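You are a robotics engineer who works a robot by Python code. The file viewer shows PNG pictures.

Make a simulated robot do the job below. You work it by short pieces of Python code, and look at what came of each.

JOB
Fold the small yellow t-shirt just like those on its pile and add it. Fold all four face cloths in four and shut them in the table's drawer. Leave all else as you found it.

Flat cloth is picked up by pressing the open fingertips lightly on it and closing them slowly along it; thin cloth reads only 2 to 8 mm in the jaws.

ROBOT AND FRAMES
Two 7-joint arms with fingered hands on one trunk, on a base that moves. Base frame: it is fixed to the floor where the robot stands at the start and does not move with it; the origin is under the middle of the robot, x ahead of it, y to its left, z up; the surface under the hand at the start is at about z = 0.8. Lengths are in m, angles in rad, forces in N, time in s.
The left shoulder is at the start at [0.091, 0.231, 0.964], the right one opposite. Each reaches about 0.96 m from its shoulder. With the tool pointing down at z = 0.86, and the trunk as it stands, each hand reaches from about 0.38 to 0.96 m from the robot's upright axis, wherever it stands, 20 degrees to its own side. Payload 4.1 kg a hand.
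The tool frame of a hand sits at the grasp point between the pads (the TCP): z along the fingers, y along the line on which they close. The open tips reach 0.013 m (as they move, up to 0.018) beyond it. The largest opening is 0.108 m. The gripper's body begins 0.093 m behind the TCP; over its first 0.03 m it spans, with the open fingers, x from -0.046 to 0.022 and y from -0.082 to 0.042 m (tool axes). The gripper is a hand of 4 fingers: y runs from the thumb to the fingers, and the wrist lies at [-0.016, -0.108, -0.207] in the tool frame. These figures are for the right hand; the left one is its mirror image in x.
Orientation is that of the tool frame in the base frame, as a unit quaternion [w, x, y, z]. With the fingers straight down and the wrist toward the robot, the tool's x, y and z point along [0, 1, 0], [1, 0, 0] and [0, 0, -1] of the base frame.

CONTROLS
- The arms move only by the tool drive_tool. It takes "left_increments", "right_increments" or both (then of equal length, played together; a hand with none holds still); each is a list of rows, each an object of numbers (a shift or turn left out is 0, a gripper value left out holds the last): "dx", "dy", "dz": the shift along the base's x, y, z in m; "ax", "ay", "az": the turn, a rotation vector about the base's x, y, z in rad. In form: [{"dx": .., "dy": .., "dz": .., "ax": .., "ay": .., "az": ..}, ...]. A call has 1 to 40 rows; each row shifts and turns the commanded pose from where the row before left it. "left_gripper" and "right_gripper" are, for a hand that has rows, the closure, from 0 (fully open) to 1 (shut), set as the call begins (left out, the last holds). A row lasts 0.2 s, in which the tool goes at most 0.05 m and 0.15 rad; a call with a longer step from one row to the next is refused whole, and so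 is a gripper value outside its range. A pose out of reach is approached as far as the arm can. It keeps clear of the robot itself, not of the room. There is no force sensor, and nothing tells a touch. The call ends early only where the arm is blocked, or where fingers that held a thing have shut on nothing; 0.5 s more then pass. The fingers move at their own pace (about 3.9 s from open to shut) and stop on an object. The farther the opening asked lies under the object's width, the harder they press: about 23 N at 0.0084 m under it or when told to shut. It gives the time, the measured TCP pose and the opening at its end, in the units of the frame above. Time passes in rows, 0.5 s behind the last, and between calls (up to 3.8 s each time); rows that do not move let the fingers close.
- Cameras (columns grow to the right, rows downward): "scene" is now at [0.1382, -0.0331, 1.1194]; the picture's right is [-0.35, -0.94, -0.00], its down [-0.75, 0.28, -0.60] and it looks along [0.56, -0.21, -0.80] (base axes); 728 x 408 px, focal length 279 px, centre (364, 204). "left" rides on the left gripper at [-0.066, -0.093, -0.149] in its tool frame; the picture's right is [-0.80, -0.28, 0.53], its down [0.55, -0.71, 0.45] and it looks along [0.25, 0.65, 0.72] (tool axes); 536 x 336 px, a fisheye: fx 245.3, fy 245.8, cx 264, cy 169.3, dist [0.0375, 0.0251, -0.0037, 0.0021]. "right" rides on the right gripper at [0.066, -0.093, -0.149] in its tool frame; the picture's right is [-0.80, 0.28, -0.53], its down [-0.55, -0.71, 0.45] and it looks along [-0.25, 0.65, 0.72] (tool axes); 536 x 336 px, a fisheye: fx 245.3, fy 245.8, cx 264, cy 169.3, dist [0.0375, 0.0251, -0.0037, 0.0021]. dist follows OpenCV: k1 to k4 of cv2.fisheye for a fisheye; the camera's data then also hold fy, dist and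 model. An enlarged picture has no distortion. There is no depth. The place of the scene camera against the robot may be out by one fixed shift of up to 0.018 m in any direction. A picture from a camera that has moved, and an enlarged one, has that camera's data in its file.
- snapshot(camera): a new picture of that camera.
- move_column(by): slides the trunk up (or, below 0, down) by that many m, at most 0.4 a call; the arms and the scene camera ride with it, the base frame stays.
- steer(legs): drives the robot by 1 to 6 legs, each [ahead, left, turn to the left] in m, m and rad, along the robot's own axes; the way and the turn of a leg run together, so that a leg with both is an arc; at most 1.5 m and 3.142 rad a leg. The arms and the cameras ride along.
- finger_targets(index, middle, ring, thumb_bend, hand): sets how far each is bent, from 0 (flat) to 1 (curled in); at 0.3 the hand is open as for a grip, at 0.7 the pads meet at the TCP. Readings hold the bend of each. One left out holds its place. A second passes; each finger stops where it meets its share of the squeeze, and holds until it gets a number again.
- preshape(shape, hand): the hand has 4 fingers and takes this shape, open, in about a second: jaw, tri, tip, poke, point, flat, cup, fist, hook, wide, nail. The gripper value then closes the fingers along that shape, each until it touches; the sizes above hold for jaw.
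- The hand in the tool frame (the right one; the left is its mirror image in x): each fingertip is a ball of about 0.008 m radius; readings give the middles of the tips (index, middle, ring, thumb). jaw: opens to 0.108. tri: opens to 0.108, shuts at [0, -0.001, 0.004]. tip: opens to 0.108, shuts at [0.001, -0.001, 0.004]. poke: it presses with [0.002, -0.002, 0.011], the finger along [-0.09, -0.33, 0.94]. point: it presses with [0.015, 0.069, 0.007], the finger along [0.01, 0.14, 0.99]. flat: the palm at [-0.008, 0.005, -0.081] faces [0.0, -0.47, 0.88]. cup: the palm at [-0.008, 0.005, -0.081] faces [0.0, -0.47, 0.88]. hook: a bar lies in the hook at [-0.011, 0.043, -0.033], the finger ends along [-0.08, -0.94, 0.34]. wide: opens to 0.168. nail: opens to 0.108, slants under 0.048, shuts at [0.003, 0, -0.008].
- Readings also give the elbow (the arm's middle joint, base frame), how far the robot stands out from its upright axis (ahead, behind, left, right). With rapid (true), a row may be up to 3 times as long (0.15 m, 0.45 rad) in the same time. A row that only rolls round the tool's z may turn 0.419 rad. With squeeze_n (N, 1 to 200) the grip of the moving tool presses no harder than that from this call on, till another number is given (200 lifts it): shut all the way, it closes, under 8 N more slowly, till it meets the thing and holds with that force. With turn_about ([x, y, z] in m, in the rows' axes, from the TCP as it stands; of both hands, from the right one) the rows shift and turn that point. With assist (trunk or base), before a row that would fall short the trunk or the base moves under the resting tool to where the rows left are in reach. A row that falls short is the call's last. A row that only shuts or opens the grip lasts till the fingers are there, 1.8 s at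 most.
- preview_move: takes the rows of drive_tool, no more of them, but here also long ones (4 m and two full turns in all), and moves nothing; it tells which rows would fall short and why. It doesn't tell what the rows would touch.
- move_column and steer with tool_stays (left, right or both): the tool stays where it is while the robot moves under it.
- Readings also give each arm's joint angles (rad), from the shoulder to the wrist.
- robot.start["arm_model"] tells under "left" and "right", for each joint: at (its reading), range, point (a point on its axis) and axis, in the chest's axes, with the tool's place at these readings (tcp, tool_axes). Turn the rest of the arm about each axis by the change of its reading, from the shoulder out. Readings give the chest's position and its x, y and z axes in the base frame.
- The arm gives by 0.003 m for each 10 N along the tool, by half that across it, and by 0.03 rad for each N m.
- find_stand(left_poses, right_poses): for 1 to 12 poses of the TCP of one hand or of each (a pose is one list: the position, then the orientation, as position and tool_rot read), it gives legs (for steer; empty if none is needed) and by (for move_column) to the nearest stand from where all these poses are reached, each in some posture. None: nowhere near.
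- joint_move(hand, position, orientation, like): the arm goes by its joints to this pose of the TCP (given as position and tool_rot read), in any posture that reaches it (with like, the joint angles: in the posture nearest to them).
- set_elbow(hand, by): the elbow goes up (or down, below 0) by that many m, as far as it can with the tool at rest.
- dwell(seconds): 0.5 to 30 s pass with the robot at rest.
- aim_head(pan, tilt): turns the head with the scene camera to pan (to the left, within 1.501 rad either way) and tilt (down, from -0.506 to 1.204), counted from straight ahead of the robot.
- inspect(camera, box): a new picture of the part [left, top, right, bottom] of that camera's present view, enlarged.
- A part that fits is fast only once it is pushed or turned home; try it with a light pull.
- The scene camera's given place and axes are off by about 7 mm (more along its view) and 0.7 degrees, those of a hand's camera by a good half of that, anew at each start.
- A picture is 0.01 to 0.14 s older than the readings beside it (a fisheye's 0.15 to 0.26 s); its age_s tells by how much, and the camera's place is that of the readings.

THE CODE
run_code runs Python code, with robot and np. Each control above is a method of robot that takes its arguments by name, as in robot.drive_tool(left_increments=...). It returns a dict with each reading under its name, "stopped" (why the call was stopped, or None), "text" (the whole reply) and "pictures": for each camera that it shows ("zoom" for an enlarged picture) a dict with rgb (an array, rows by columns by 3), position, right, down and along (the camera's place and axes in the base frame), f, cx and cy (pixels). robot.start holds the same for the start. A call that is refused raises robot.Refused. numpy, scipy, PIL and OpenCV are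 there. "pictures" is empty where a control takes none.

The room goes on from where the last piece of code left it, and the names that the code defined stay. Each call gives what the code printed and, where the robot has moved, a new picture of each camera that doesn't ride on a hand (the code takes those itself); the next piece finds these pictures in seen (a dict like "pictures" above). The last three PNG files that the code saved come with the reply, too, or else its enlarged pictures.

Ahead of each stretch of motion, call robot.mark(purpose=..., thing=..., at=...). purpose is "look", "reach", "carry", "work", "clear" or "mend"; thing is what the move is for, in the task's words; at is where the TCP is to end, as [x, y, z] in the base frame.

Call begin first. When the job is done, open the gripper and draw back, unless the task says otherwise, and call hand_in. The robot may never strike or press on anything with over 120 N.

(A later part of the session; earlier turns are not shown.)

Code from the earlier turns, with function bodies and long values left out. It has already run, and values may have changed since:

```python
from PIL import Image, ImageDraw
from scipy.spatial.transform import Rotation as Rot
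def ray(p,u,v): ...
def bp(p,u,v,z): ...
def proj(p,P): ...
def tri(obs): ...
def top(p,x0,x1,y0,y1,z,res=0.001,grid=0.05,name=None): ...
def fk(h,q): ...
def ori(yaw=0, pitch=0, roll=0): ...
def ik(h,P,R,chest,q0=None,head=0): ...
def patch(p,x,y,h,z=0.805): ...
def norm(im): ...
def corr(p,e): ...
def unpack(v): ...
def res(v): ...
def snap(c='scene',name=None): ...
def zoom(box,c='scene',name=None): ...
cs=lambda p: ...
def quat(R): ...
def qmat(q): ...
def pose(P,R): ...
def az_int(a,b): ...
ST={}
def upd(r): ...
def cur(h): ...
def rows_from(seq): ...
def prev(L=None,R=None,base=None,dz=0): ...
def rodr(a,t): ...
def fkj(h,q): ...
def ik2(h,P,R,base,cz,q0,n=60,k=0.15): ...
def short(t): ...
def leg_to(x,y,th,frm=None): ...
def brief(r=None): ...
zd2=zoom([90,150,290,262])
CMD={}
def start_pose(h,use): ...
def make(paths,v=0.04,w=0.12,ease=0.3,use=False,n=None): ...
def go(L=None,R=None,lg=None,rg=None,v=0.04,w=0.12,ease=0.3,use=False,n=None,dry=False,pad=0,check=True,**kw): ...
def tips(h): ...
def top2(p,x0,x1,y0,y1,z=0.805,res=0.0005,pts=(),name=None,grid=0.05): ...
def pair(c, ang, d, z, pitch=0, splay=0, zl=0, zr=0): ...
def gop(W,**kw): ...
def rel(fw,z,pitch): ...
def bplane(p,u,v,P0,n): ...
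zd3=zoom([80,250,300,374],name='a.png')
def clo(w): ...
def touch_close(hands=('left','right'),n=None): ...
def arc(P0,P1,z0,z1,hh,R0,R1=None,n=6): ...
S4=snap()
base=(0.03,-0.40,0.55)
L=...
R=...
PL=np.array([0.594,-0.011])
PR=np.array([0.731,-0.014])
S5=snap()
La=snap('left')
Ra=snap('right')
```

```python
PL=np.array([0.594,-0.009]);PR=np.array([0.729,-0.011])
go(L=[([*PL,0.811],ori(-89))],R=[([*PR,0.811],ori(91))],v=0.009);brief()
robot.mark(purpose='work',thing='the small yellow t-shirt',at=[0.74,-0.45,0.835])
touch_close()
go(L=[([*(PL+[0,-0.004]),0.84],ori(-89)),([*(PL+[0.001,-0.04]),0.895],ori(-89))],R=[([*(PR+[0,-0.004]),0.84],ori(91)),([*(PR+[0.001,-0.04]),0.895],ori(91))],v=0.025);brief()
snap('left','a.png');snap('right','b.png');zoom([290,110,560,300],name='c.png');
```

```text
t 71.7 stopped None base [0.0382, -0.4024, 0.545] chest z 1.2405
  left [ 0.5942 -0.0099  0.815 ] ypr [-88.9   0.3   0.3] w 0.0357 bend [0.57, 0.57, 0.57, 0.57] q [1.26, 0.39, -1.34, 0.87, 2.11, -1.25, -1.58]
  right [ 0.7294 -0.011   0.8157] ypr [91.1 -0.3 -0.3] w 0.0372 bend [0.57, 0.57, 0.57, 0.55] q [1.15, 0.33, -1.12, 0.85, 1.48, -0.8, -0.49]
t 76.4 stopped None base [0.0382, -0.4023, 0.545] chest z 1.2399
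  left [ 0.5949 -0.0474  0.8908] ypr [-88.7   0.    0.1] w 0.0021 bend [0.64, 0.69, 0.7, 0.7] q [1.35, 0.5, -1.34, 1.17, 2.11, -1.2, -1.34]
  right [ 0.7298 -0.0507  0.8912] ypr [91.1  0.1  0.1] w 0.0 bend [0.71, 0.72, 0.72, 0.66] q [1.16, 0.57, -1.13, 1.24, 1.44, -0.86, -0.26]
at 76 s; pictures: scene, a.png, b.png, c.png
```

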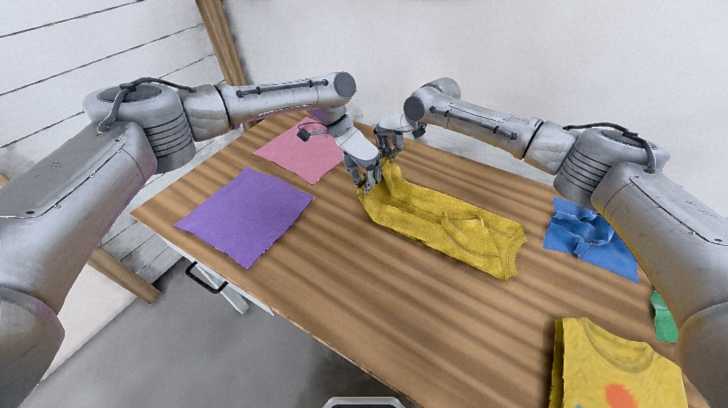

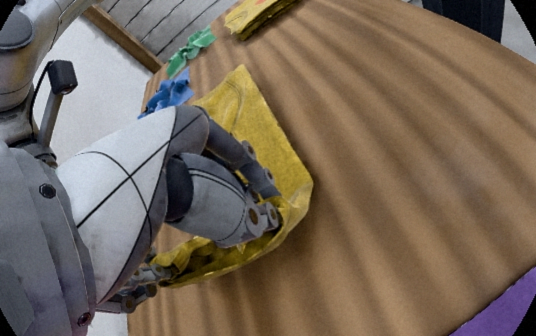

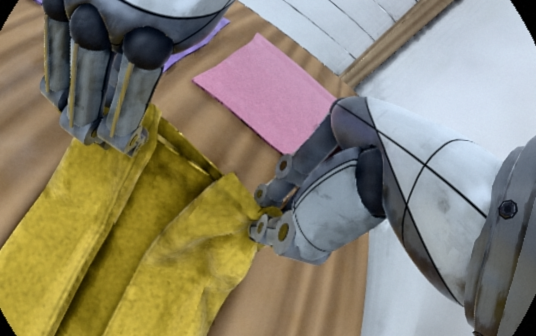

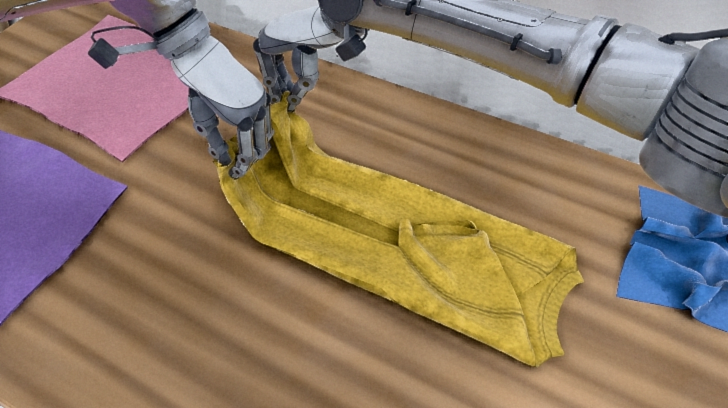

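```python
ys=[(-0.12,0.955),(-0.22,0.98),(-0.32,0.955),(-0.39,0.895),(-0.424,0.838)]
WL=[([0.595+0.006*i/4,y,z],ori(-89,3*i)) for i,(y,z) in enumerate(ys)]
WR=[([0.731+0.010*i/4,y,z],ori(91,-3*i)) for i,(y,z) in enumerate(ys)]
go(L=WL,R=WR,v=0.028);brief()
snap('left','a.png');snap('right','b.png');zz=zoom([330,140,600,320]);top2(zz,0.45,0.85,-0.58,0.0,z=0.815,name='c.png',res=0.0007);
```

```text
t 81.4 stopped None base [0.0382, -0.4023, 0.545] chest z 1.2401
  left [ 0.6011 -0.4241  0.8376] ypr [-89.3  11.9  -0.3] w 0.0021 bend [0.64, 0.69, 0.7, 0.7] q [1.34, -0.04, -1.42, 1.11, 2.05, -0.8, -1.06]
  right [ 0.7418 -0.4238  0.8381] ypr [ 90.7 -12.    0.1] w 0.0 bend [0.71, 0.72, 0.72, 0.66] q [0.81, 1.26, -1.12, 1.77, 1.56, -0.86, -0.45]
at 84 s; pictures: scene, a.png, b.png, c.png
```

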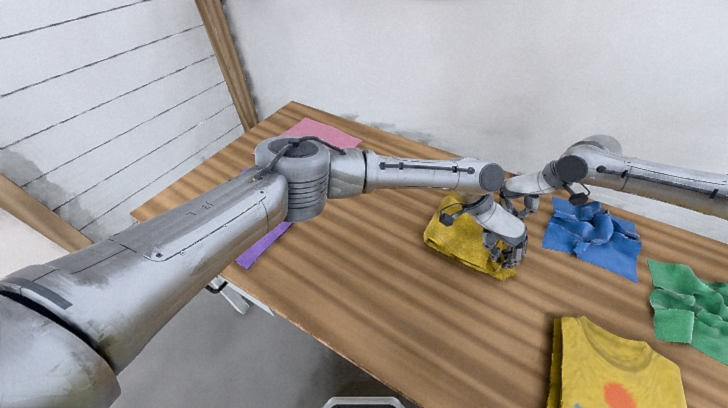

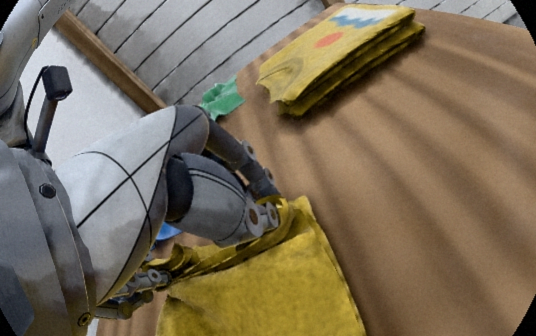

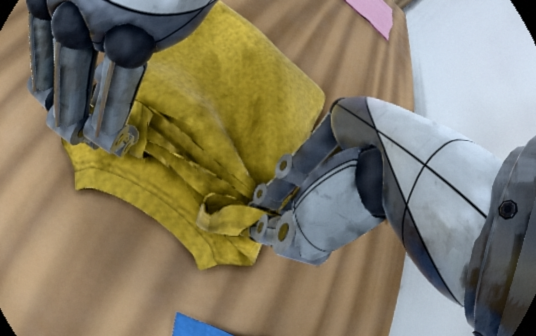

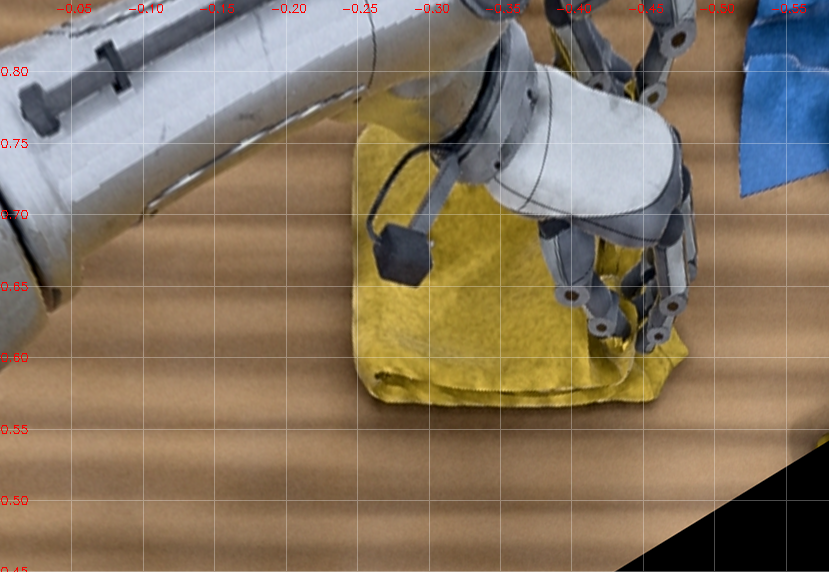

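```python
robot.mark(purpose='clear',thing='the small yellow t-shirt',at=[0.78,-0.42,0.95])
go(L=[([0.601,-0.426,0.840],ori(-89,12))],R=[([0.741,-0.426,0.840],ori(91,-12))],lg=clo(0.028),rg=clo(0.028),n=5,ease=0)
go(L=[([0.601,-0.458,0.844],ori(-89,12)),([0.598,-0.468,0.885],ori(-85,10)),([0.55,-0.33,0.96],ori(-20))],R=[([0.741,-0.458,0.844],ori(91,-12)),([0.744,-0.468,0.885],ori(91,-10)),([0.79,-0.42,0.95],ori(98))],v=0.025,w=0.135);brief()
snap('left','a.png');snap('right','b.png');zz=zoom([330,140,600,320]);top2(zz,0.45,0.85,-0.58,0.0,z=0.82,name='c.png',res=0.0007);
```

```text
t 91.0 stopped None base [0.0382, -0.4023, 0.545] chest z 1.2391
  left [ 0.5496 -0.3302  0.9604] ypr [-20.1   0.1   0.1] w 0.0285 bend [0.59, 0.59, 0.59, 0.59] q [1.46, 0.32, -1.56, 2.0, 0.71, -1.1, 1.31]
  right [ 0.7899 -0.4196  0.9504] ypr [98.1 -0.2  0. ] w 0.027 bend [0.6, 0.6, 0.6, 0.6] q [0.89, 1.33, -0.93, 1.6, 1.99, -1.02, -0.87]
at 91 s; pictures: scene, a.png, b.png, c.png
```

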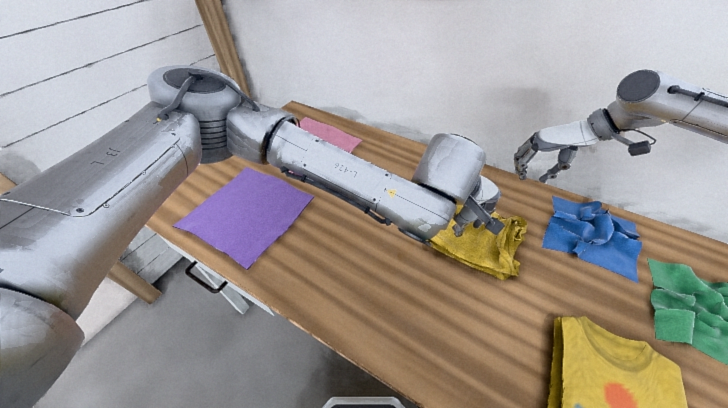

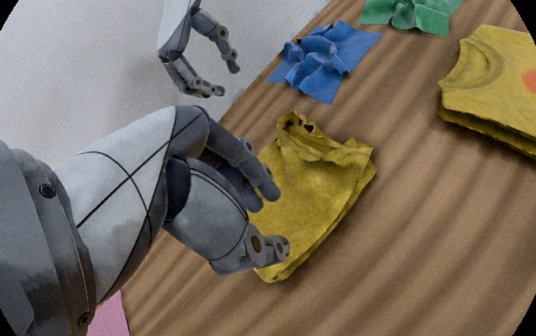

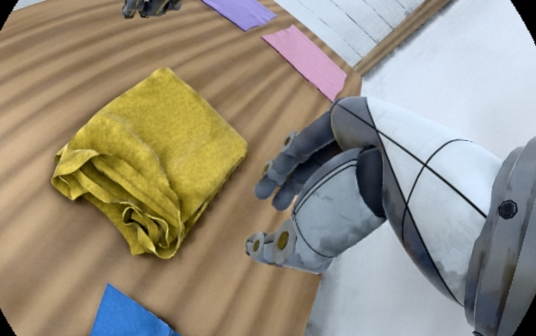

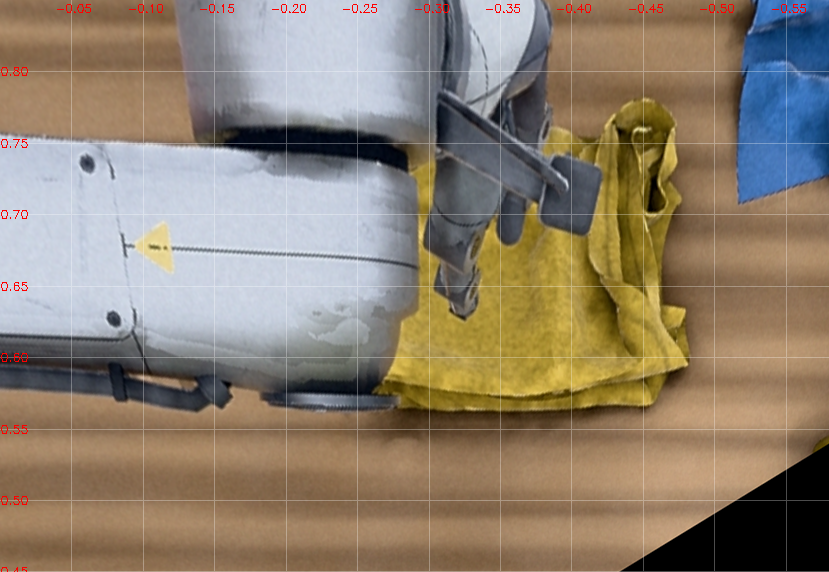

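```python
zr=zoom([35,55,265,270],'right','a.png');zl=zoom([240,95,400,290],'left','b.png');zs=zoom([450,195,560,295],name='c.png')
```

```text
at 91 s; pictures: a.png, b.png, c.png
```

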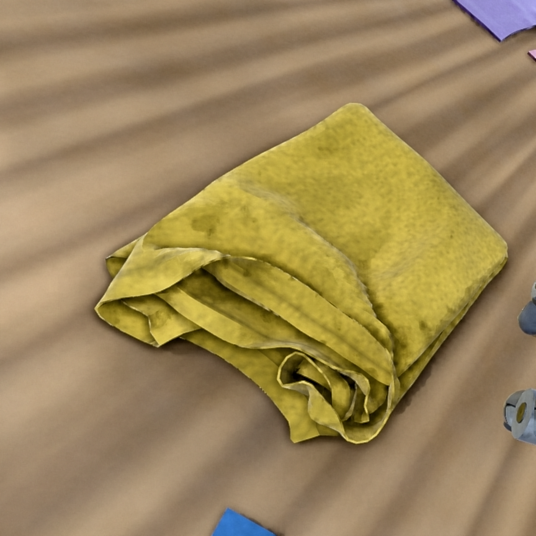

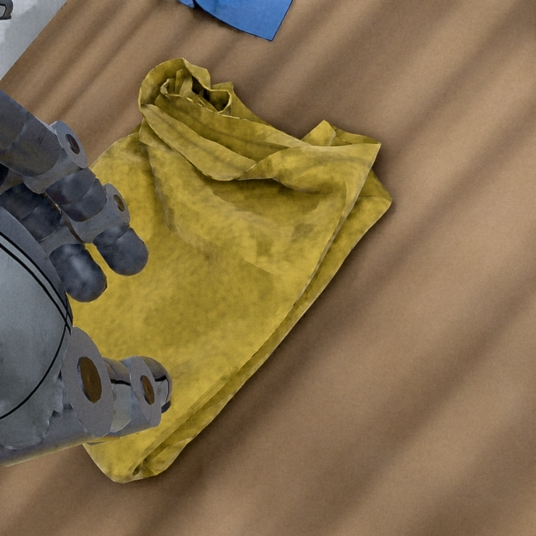

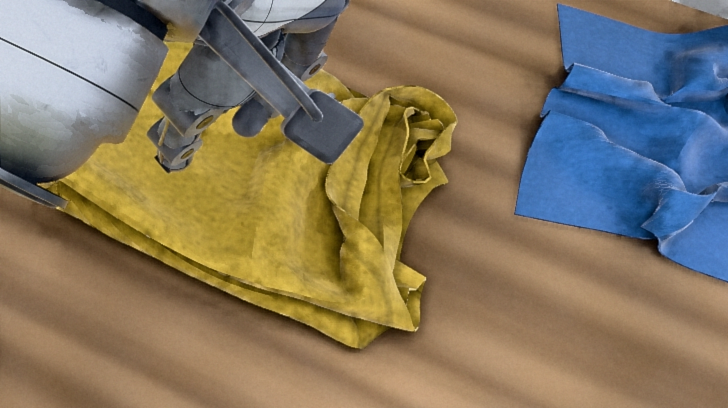

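```python
PL=np.array([0.593,-0.251]);PR=np.array([0.741,-0.251]);YL,YR=77,103
robot.mark(purpose='reach',thing='the small yellow t-shirt',at=[*PR,0.85])
go(L=[([0.575,-0.27,0.92],ori(45)),([*PL,0.855],ori(YL))],R=[([0.77,-0.30,0.92],ori(102)),([*PR,0.855],ori(YR))],lg=clo(0.046),rg=clo(0.046),w=0.135);brief()
La=snap('left');Ra=snap('right')
top2(La,0.5,0.82,-0.45,-0.1,z=0.817,pts=tips('left'),name='a.png');top2(Ra,0.5,0.82,-0.45,-0.1,z=0.817,pts=tips('right'),name='b.png');Image.fromarray(np.hstack([La['rgb'],Ra['rgb']])).save('c.png')
```

```text
t 94.5 stopped None base [0.0382, -0.4023, 0.545] chest z 1.2404
  left [ 0.5929 -0.2517  0.8548] ypr [76.8 -0.1  0.5] w 0.0435 bend [0.53, 0.53, 0.53, 0.54] q [1.4, -0.04, -1.62, 1.42, 1.01, -1.81, 2.58]
  right [ 0.7403 -0.2512  0.8551] ypr [103.3   0.3  -0. ] w 0.0429 bend [0.53, 0.53, 0.53, 0.54] q [0.94, 0.96, -1.06, 1.53, 1.71, -0.89, -0.7]
at 95 s; pictures: scene, a.png, b.png, c.png
```

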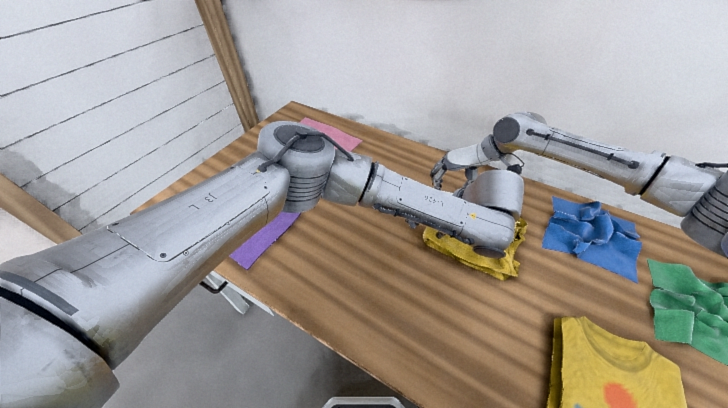

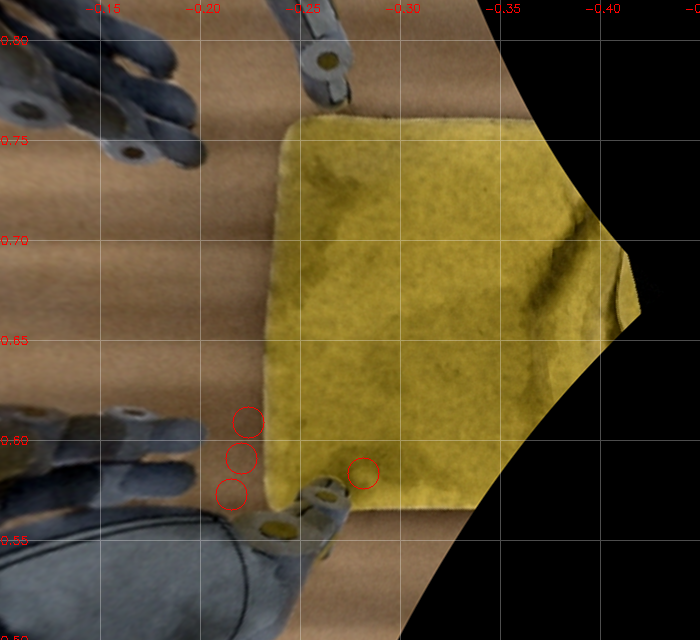

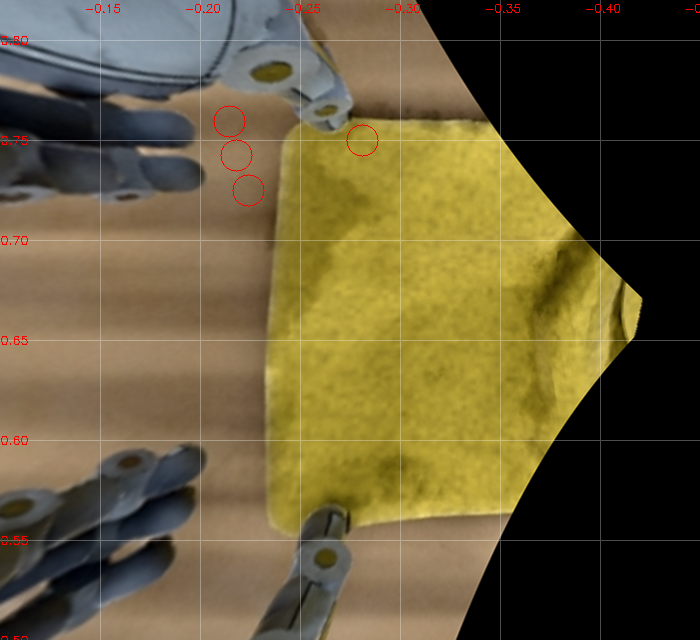

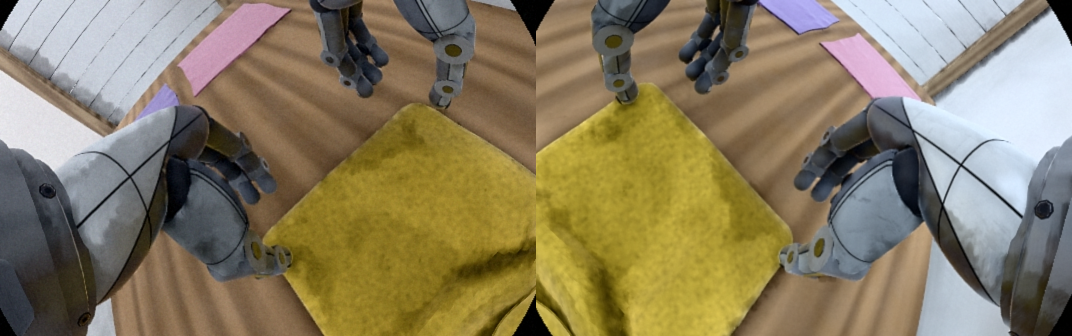

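```python
PL=np.array([0.596,-0.243]);PR=np.array([0.738,-0.250])
go(L=[([*PL,0.838],ori(YL)),([*PL,0.815],ori(YL))],R=[([*PR,0.838],ori(YR)),([*PR,0.815],ori(YR))],v=0.01);brief()
robot.mark(purpose='carry',thing='the small yellow t-shirt',at=[0.34,-0.745,0.865])
touch_close();brief()
go(L=[([*(PL+[0,-0.004]),0.845],ori(YL)),([*(PL+[0,-0.035]),0.93],ori(YL))],R=[([*(PR+[0,-0.004]),0.845],ori(YR)),([*(PR+[0,-0.035]),0.93],ori(YR))],v=0.025);brief()
snap('left','a.png');snap('right','b.png');zoom([380,130,600,300],name='c.png');
```

```text
t 96.0 stopped None base [0.0382, -0.4023, 0.545] chest z 1.2398
  left [ 0.5959 -0.2427  0.8184] ypr [77.3 -0.4 -0.3] w 0.0444 bend [0.53, 0.53, 0.53, 0.55] q [1.37, -0.05, -1.69, 1.35, 0.99, -1.72, 2.58]
  right [ 0.7384 -0.2501  0.8177] ypr [102.7  -0.2  -0.3] w 0.0459 bend [0.53, 0.53, 0.53, 0.53] q [0.92, 0.92, -1.1, 1.48, 1.69, -0.84, -0.73]
t 99.0 stopped None base [0.0382, -0.4024, 0.545] chest z 1.2395
  left [ 0.5961 -0.2431  0.8184] ypr [77.3 -0.1 -0.2] w 0.0 bend [0.71, 0.72, 0.72, 0.61] q [1.37, -0.05, -1.7, 1.35, 0.99, -1.72, 2.59]
  right [ 0.7388 -0.2501  0.8177] ypr [102.7  -0.3  -0.2] w 0.0 bend [0.69, 0.72, 0.72, 0.64] q [0.92, 0.92, -1.1, 1.48, 1.69, -0.84, -0.73]
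t 101.3 stopped None base [0.0382, -0.4023, 0.545] chest z 1.2361
  left [ 0.5958 -0.2769  0.9273] ypr [76.9  0.2 -0.1] w 0.0 bend [0.71, 0.71, 0.72, 0.63] q [1.63, -0.03, -1.62, 1.5, 1.24, -1.79, 2.66]
  right [ 0.7376 -0.2844  0.9277] ypr [ 1.027e+02 -1.000e-01 -1.000e-01] w 0.0 bend [0.69, 0.72, 0.72, 0.65] q [0.99, 1.12, -1.03, 1.69, 1.77, -0.95, -0.63]
at 102 s; pictures: scene, a.png, b.png, c.png
```

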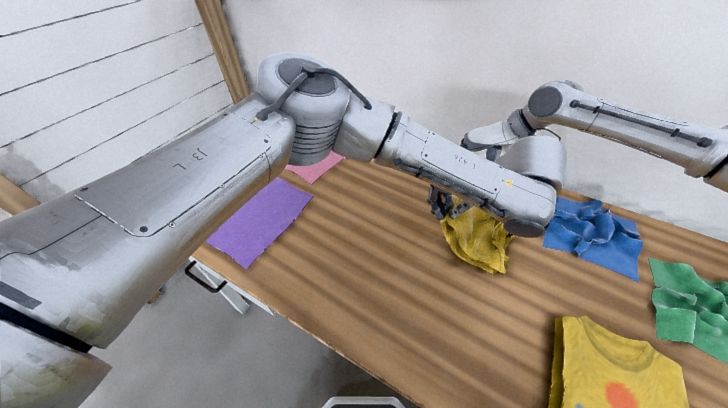

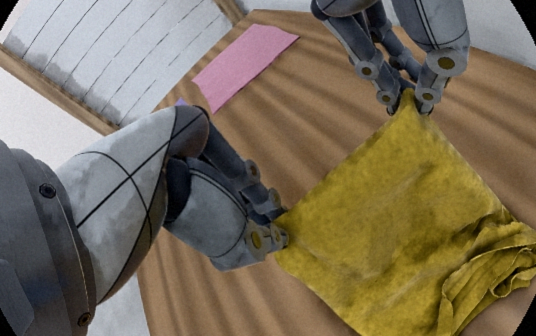

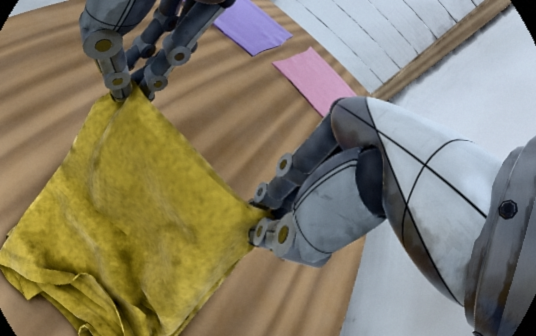

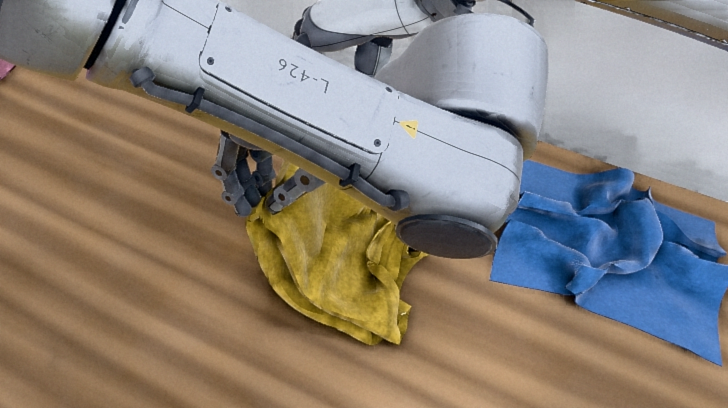

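```python
def rigid_ref():
    (pl,Rl),(pr,Rr)=cur('left'),cur('right');c=(pl+pr)/2;d=pl-pr;ang=np.degrees(np.arctan2(d[1],d[0]))-90
    return dict(c=c,ang=ang,L=(pl-c,Rl),R=(pr-c,Rr))
def rigid(ref,c,ang,pitch=0):
    M=Rot.from_euler('z',ang,degrees=True).as_matrix()@Rot.from_euler('y',-pitch,degrees=True).as_matrix()@Rot.from_euler('z',-ref['ang'],degrees=True).as_matrix()
    return tuple((np.array(c,float)+M@ref[k][0],M@ref[k][1]) for k in 'LR')
ref=rigid_ref();print(ref['ang'])
b=np.array(ST['robot x, y, heading']);hd=np.degrees(b[2]);Rb=Rot.from_euler('z',b[2]).as_matrix()
def relb(fw,lf,z): return np.r_[b[:2],0]+Rb@np.array([fw,lf,z])
W=[rigid(ref,[0.665,-0.30,1.03],85),rigid(ref,[0.68,-0.25,1.11],62),rigid(ref,relb(0.74,-0.09,1.13),hd)]
W2=W+[rigid(ref,relb(0.79,-0.09,1.07),hd),rigid(ref,relb(0.66,-0.09,0.97),hd,-8),rigid(ref,relb(0.52,-0.09,0.865),hd,-20)]
print(short(prev([w[0] for w in W2],[w[1] for w in W2])));gop(W,dry=True,v=0.03,w=0.08)
```

```text
86.9723673817175
every row is in reach
18 rows: every row is in reach
at 102 s; pictures: scene
```

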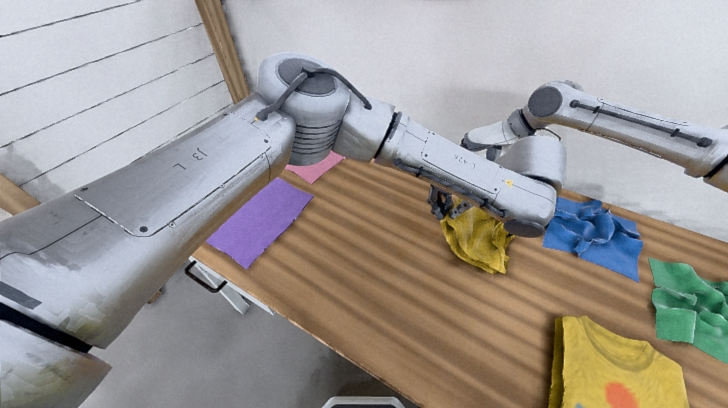

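```python
gop(W,v=0.03,w=0.08);brief()
upd(robot.steer(legs=[leg_to(-0.17,-0.58,0.0)]));brief();CMD.clear();print(ST['stands out'])
S6=snap();snap('left','a.png');snap('right','b.png');zoom([270,60,540,300],name='c.png');
```

```text
t 105.9 stopped None base [0.0382, -0.4023, 0.545] chest z 1.24
  left [ 0.6811 -0.0359  1.1299] ypr [21.3  0.1  0.2] w 0.0 bend [0.71, 0.71, 0.72, 0.63] q [1.78, 0.64, -1.57, 1.62, 1.2, -1.11, 1.32]
  right [ 0.7543 -0.1569  1.1304] ypr [47.5  0.3 -0. ] w 0.0 bend [0.69, 0.71, 0.72, 0.65] q [1.4, 0.99, -1.14, 1.78, 1.16, -1.2, 0.88]
t 108.8 stopped None base [-0.1714, -0.5728, 0.003] chest z 1.24
  left [ 0.571  -0.5997  1.1291] ypr [-9.7 -0.   0.2] w 0.0 bend [0.71, 0.71, 0.72, 0.63] q [1.77, 0.64, -1.57, 1.62, 1.2, -1.11, 1.32]
  right [ 0.5712 -0.7412  1.1297] ypr [15.8  0.2 -0. ] w 0.0 bend [0.69, 0.71, 0.72, 0.65] q [1.4, 0.99, -1.14, 1.78, 1.16, -1.2, 0.88]
[0.79, 0.29, 0.38, 0.53]
at 111 s; pictures: scene, a.png, b.png, c.png
```

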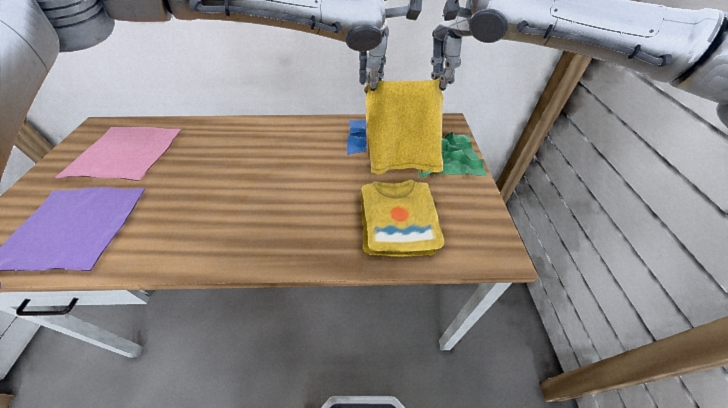

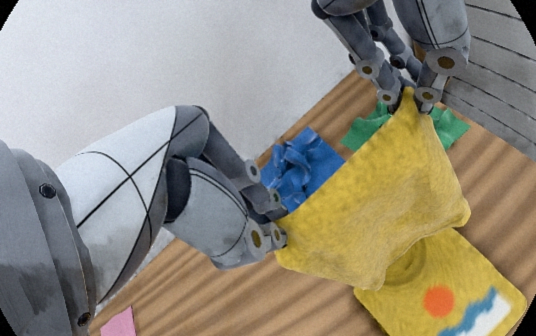

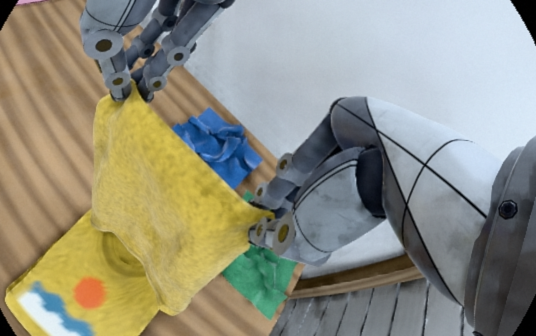

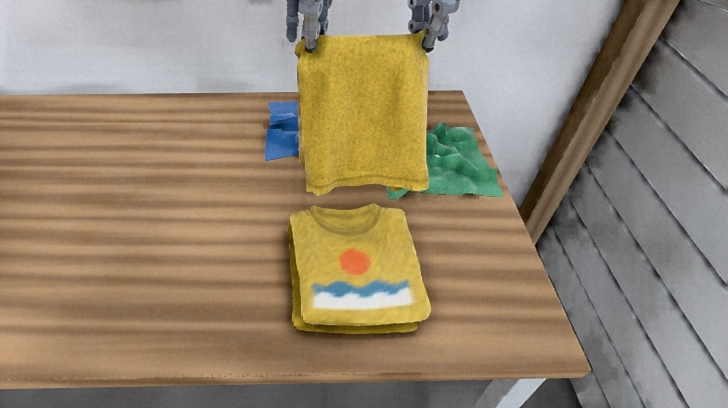

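```python
zz=zoom([345,65,465,265],name='a.png');La=snap('left');Ra=snap('right')
print(zz['rgb'].shape)
zp3=zoom([350,165,460,265],name='b.png')
top2(zp3,0.28,0.64,-0.87,-0.5,z=0.838,name='c.png');
print(tri([(S6,372,174),(La,378,292)]),tri([(S6,442,172),(La,468,222),(Ra,175,316)]))
for uv in [(372,174),(442,172),(366,92),(443,92),(405,81),(368,130),(442,130)]: print(uv,bplane(S6,*uv,[0.571,0,0],np.array([1.,0,0])).round(3))
print(tri([(S6,400,214),(La,438,301),(Ra,89,291)]))
```

```text
(408, 728, 3)
(array([ 0.50412213, -0.60555389,  0.91639626]), [array([2.2, 0.4]), array([-3.7,  2.1])]) (array([ 0.49337832, -0.77185329,  0.93398258]), [array([-2.1,  0.6]), array([ 4., -7.]), array([-4. , -1.2])])
(372, 174) [ 0.571 -0.602  0.855]
(442, 172) [ 0.571 -0.806  0.864]
(366, 92) [ 0.571 -0.582  1.107]
(443, 92) [ 0.571 -0.756  1.108]
(405, 81) [ 0.571 -0.667  1.132]
(368, 130) [ 0.571 -0.588  1.006]
(442, 130) [ 0.571 -0.775  1.008]
(array([ 0.43684796, -0.67187451,  0.83666884]), [array([-1.5, -0.3]), array([ 0.9, -0.2]), array([1. , 1.4])])
at 111 s; pictures: a.png, b.png, c.png
```

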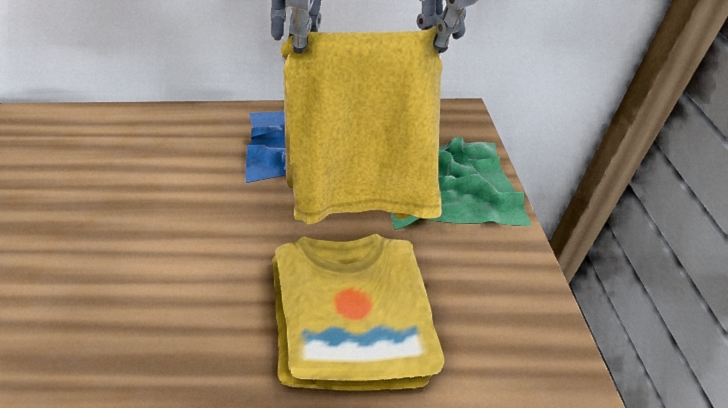

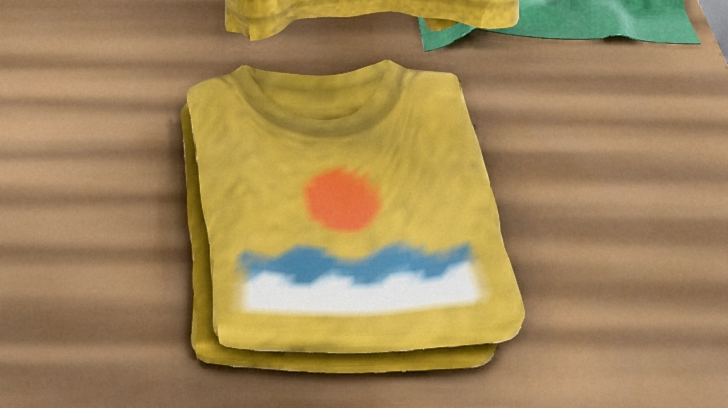

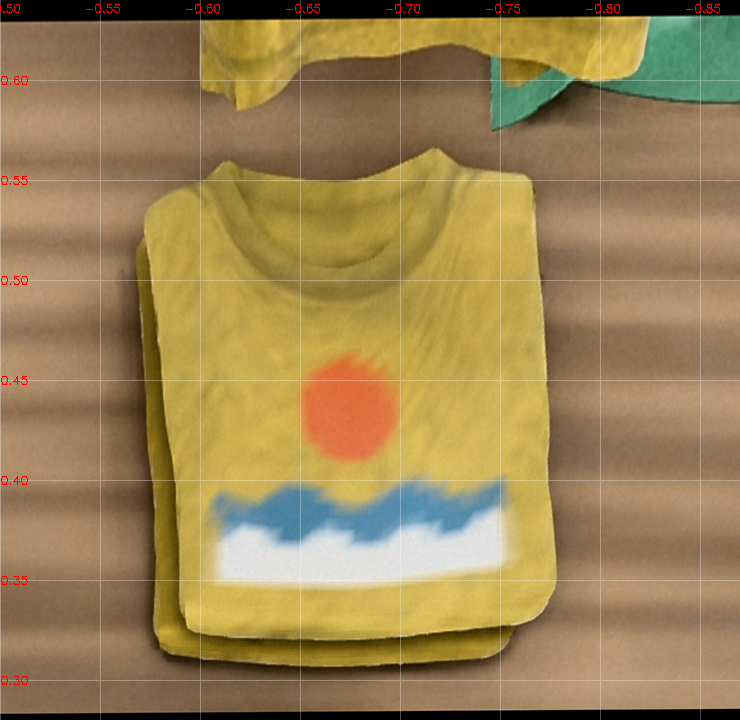

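```python
ref=rigid_ref();print(ref['ang'])
W=[rigid(ref,[0.60,-0.651,1.095],6,24)]
W2=W+[rigid(ref,[0.555,-0.653,1.057],6,24),rigid(ref,[0.50,-0.659,1.028],6,24),rigid(ref,[0.43,-0.669,0.968],6,24),rigid(ref,[0.37,-0.678,0.903],6,22),rigid(ref,[0.342,-0.682,0.868],6,20)]
t=short(prev([w[0] for w in W2],[w[1] for w in W2]));print(t)
if 'every row' in t:
    gop(W,v=0.02,w=0.08);brief()
    S7=snap();zz=zoom([345,65,465,265],name='c.png');La=snap('left','a.png');Ra=snap('right','b.png')
```

```text
0.08098338001190086
every row is in reach
t 113.8 stopped None base [-0.1713, -0.5727, 0.003] chest z 1.2405
  left [ 0.5923 -0.5802  1.0951] ypr [-4.8 23.7  4.5] w 0.0 bend [0.71, 0.71, 0.72, 0.64] q [1.65, 0.66, -1.7, 1.77, 0.52, -1.22, 1.77]
  right [ 0.6062 -0.7222  1.0954] ypr [23.4 23.1 -7.2] w 0.0 bend [0.69, 0.71, 0.72, 0.66] q [1.16, 0.96, -1.13, 1.85, 0.51, -0.92, 1.02]
at 115 s; pictures: scene, c.png, a.png, b.png
```

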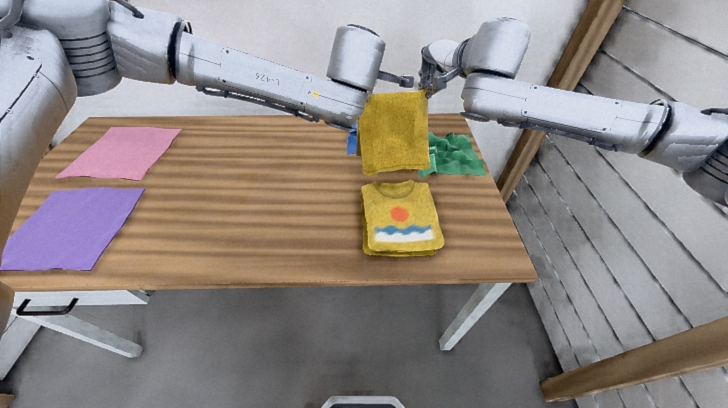

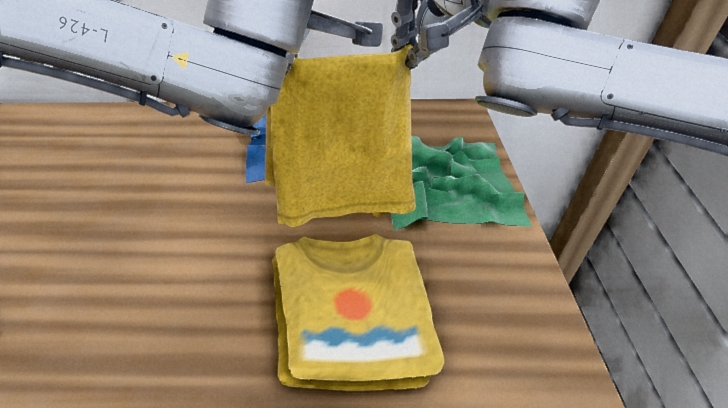

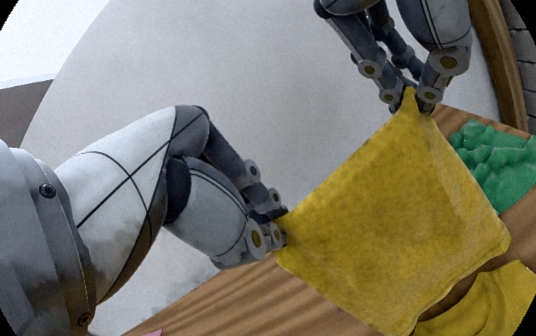

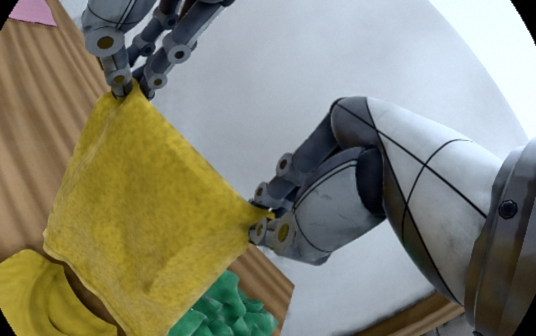

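```python
print(tri([(zz,281,224),(Ra,45,250)]),tri([(zz,413,211),(La,508,252)]))
print(tri([(zz,281,224),(Ra,45,250),(La,412,336)]))
```

```text
(array([ 0.54958203, -0.58569761,  0.86666574]), [array([4.3, 3. ]), array([-0.3, -6.1])]) (array([ 0.54651417, -0.75001796,  0.89817103]), [array([-6.1,  1.3]), array([ 5.1, -5.6])])
(array([ 0.54515001, -0.5915966 ,  0.87102275]), [array([8.6, 2.9]), array([-0.7, -2.1]), array([-8.3,  2.1])])
at 115 s; pictures: none, as the robot has not moved
```

```python
W=[rigid(ref,[0.625,-0.651,1.06],6,26),rigid(ref,[0.61,-0.651,1.043],6,26),rigid(ref,[0.56,-0.653,1.041],6,26),rigid(ref,[0.50,-0.659,1.022],6,25),rigid(ref,[0.435,-0.668,0.968],6,24),rigid(ref,[0.378,-0.677,0.905],6,23),rigid(ref,[0.355,-0.681,0.872],6,22)]
robot.mark(purpose='carry',thing='the small yellow t-shirt',at=W[-1][1][0].tolist())
gop(W,v=0.02,w=0.08);brief()
S7=snap();zz=zoom([340,150,470,280],name='c.png');La=snap('left','a.png');Ra=snap('right','b.png')
```

```text
t 119.6 stopped None base [-0.1713, -0.5727, 0.003] chest z 1.2397
  left [ 0.3469 -0.6111  0.8719] ypr [-4.6 21.6  4.4] w 0.0 bend [0.71, 0.71, 0.72, 0.64] q [1.28, 0.39, -1.96, 2.11, 0.12, -1.78, 2.18]
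  right [ 0.3621 -0.7518  0.8727] ypr [22.7 21.5 -6. ] w 0.0 bend [0.69, 0.71, 0.72, 0.66] q [0.46, 1.03, -1.2, 2.25, -0.28, -1.0, 1.32]
at 120 s; pictures: scene, c.png, a.png, b.png
```

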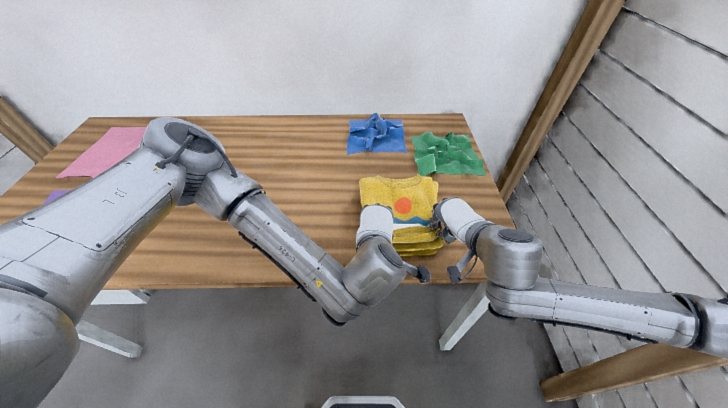

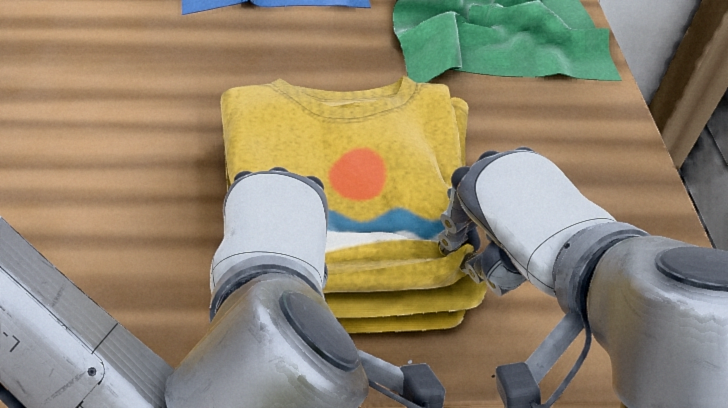

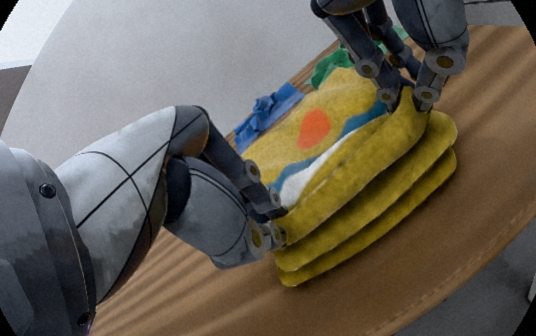

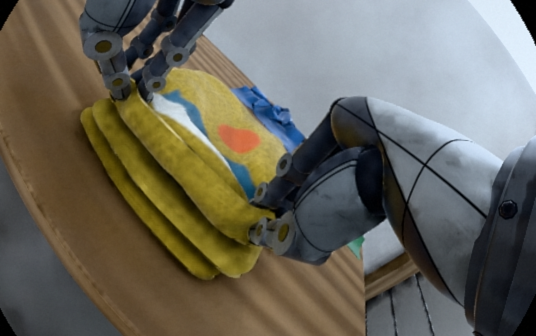

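```python
print(tri([(zz,357,174),(La,314,129),(Ra,237,139)]))
a=top2(zz,0.28,0.64,-0.85,-0.5,z=0.855,res=0.0006);b_=top2(zp3,0.28,0.64,-0.85,-0.5,z=0.838,res=0.0006)
Image.fromarray(np.hstack([a,b_])).save('c.png')
```

```text
(array([ 0.44088444, -0.6803985 ,  0.86409416]), [array([-0.7,  0.8]), array([-0.2,  0.4]), array([1.3, 0.2])])
at 120 s; pictures: c.png
```

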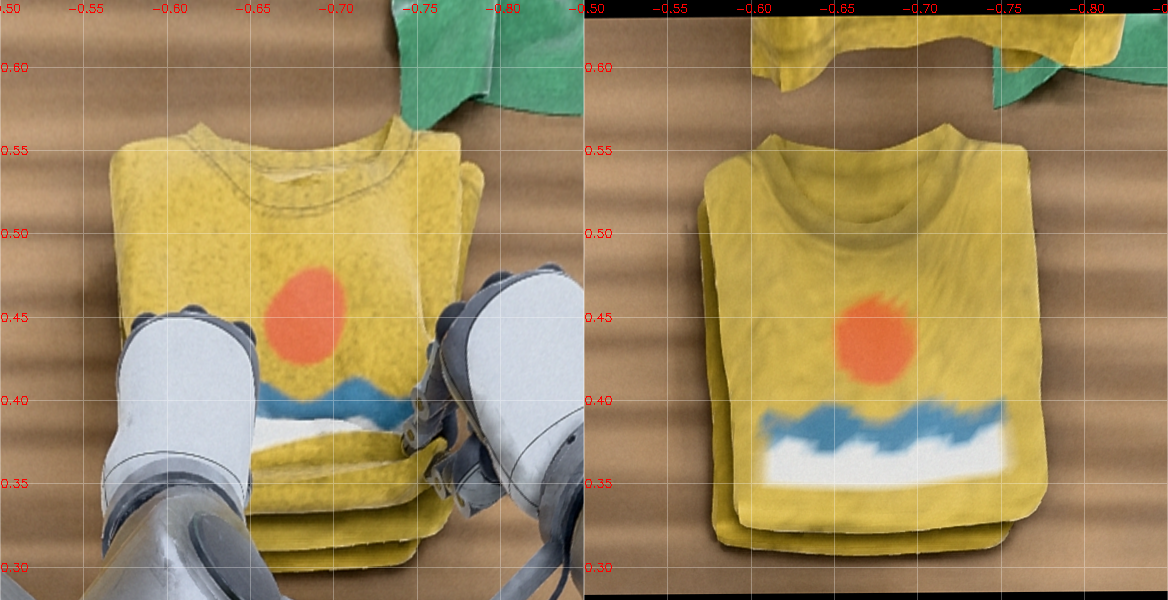

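```python
gop([rigid(ref,[0.344,-0.681,0.872],5,22)],v=0.008)
robot.mark(purpose='clear',thing='the small yellow t-shirt',at=[0.40,-0.80,1.0])
gop([rigid(ref,[0.329,-0.682,0.872],5,20)],lg=clo(0.04),rg=clo(0.04),n=7,ease=0)
W=[rigid(ref,[0.303,-0.684,0.874],5,16),rigid(ref,[0.30,-0.684,0.915],5,10)]
go(L=[w[0] for w in W]+[([0.40,-0.50,1.0],ori(0))],R=[w[1] for w in W]+[([0.40,-0.84,1.0],ori(10))],v=0.025);brief()
S7=snap();zz=zoom([340,150,470,280],name='c.png');La=snap('left','a.png');Ra=snap('right','b.png')
```

```text
t 127.1 stopped None base [-0.1713, -0.5727, 0.003] chest z 1.2393
  left [ 0.4004 -0.4999  0.9995] ypr [-0.2 -0.   0.2] w 0.039 bend [0.55, 0.55, 0.55, 0.55] q [1.4, 0.89, -1.54, 2.3, 0.73, -1.46, 1.82]
  right [ 0.3998 -0.8399  0.9998] ypr [10.4 -0.4 -0. ] w 0.0408 bend [0.56, 0.55, 0.55, 0.55] q [1.75, 1.39, -2.18, 2.33, 0.56, -0.74, 1.63]
at 127 s; pictures: scene, c.png, a.png, b.png
```

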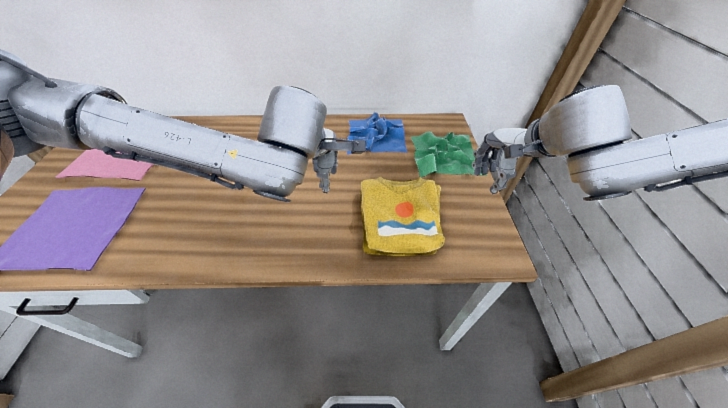

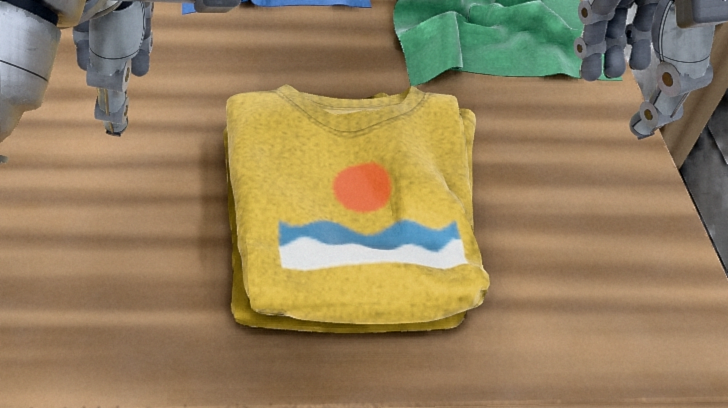

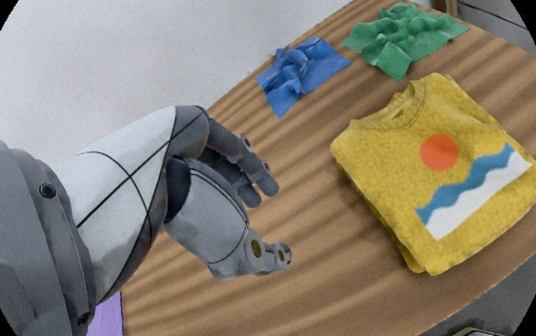

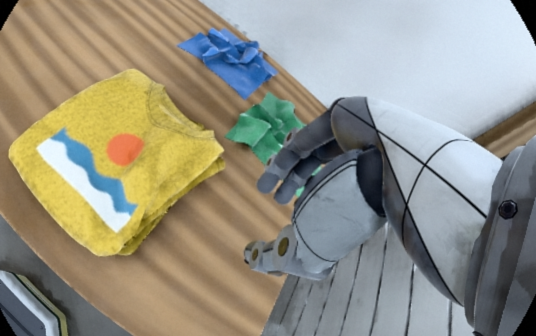

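```python
zl=zoom([320,60,536,290],'left');zr=zoom([0,55,235,275],'right')
Image.fromarray(np.hstack([zl['rgb'],zr['rgb']])).save('a.png')
top2(zz,0.28,0.64,-0.85,-0.5,z=0.858,res=0.0006,name='b.png')
print(tri([(zz,362,187),(La,439,153),(Ra,125,149)]))
zc=zoom([335,100,495,190],name='c.png')
```

```text
(array([ 0.42879404, -0.68213979,  0.86276266]), [array([-1.9,  0.1]), array([ 0.8, -0.4]), array([0.3, 0.2])])
at 127 s; pictures: a.png, b.png, c.png
```

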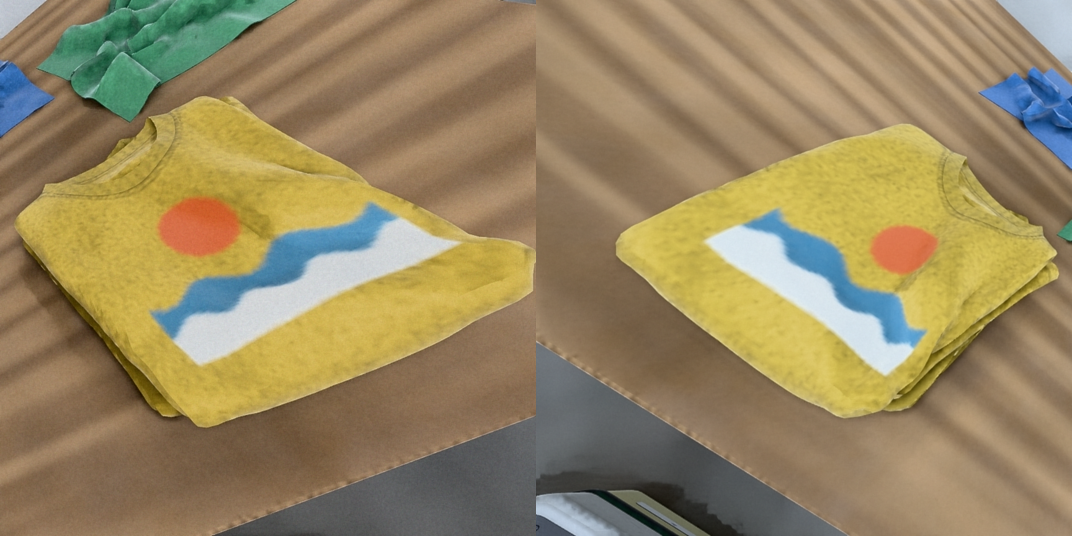

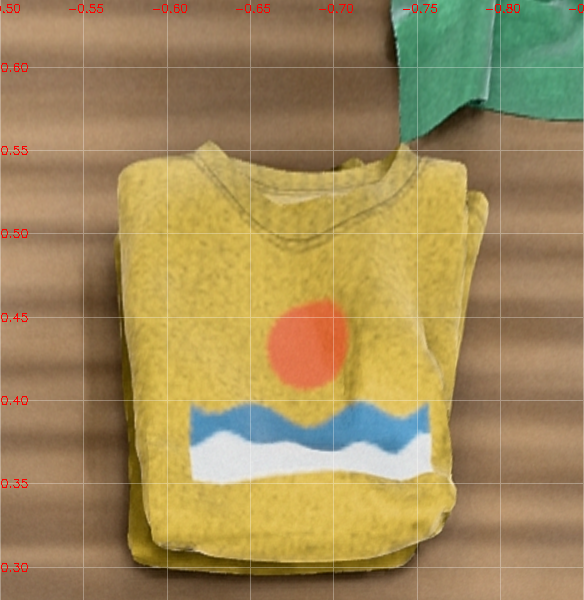

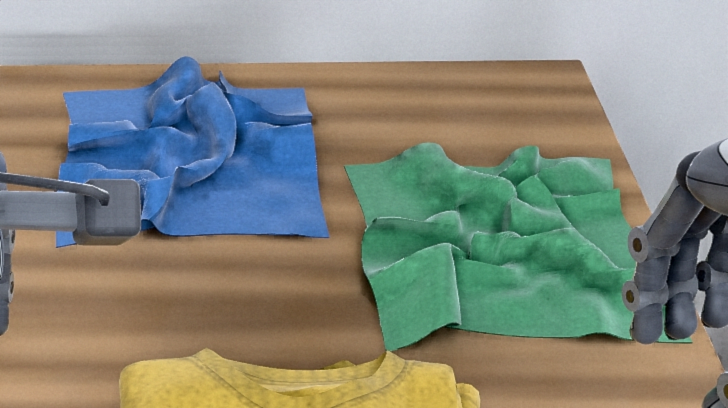

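```python
Image.fromarray(zd2['rgb']).save('a.png');zd4=zoom([0,265,170,360],name='b.png')
Image.fromarray(zd3['rgb']).save('c.png')
```

```text
at 127 s; pictures: a.png, b.png, c.png
```

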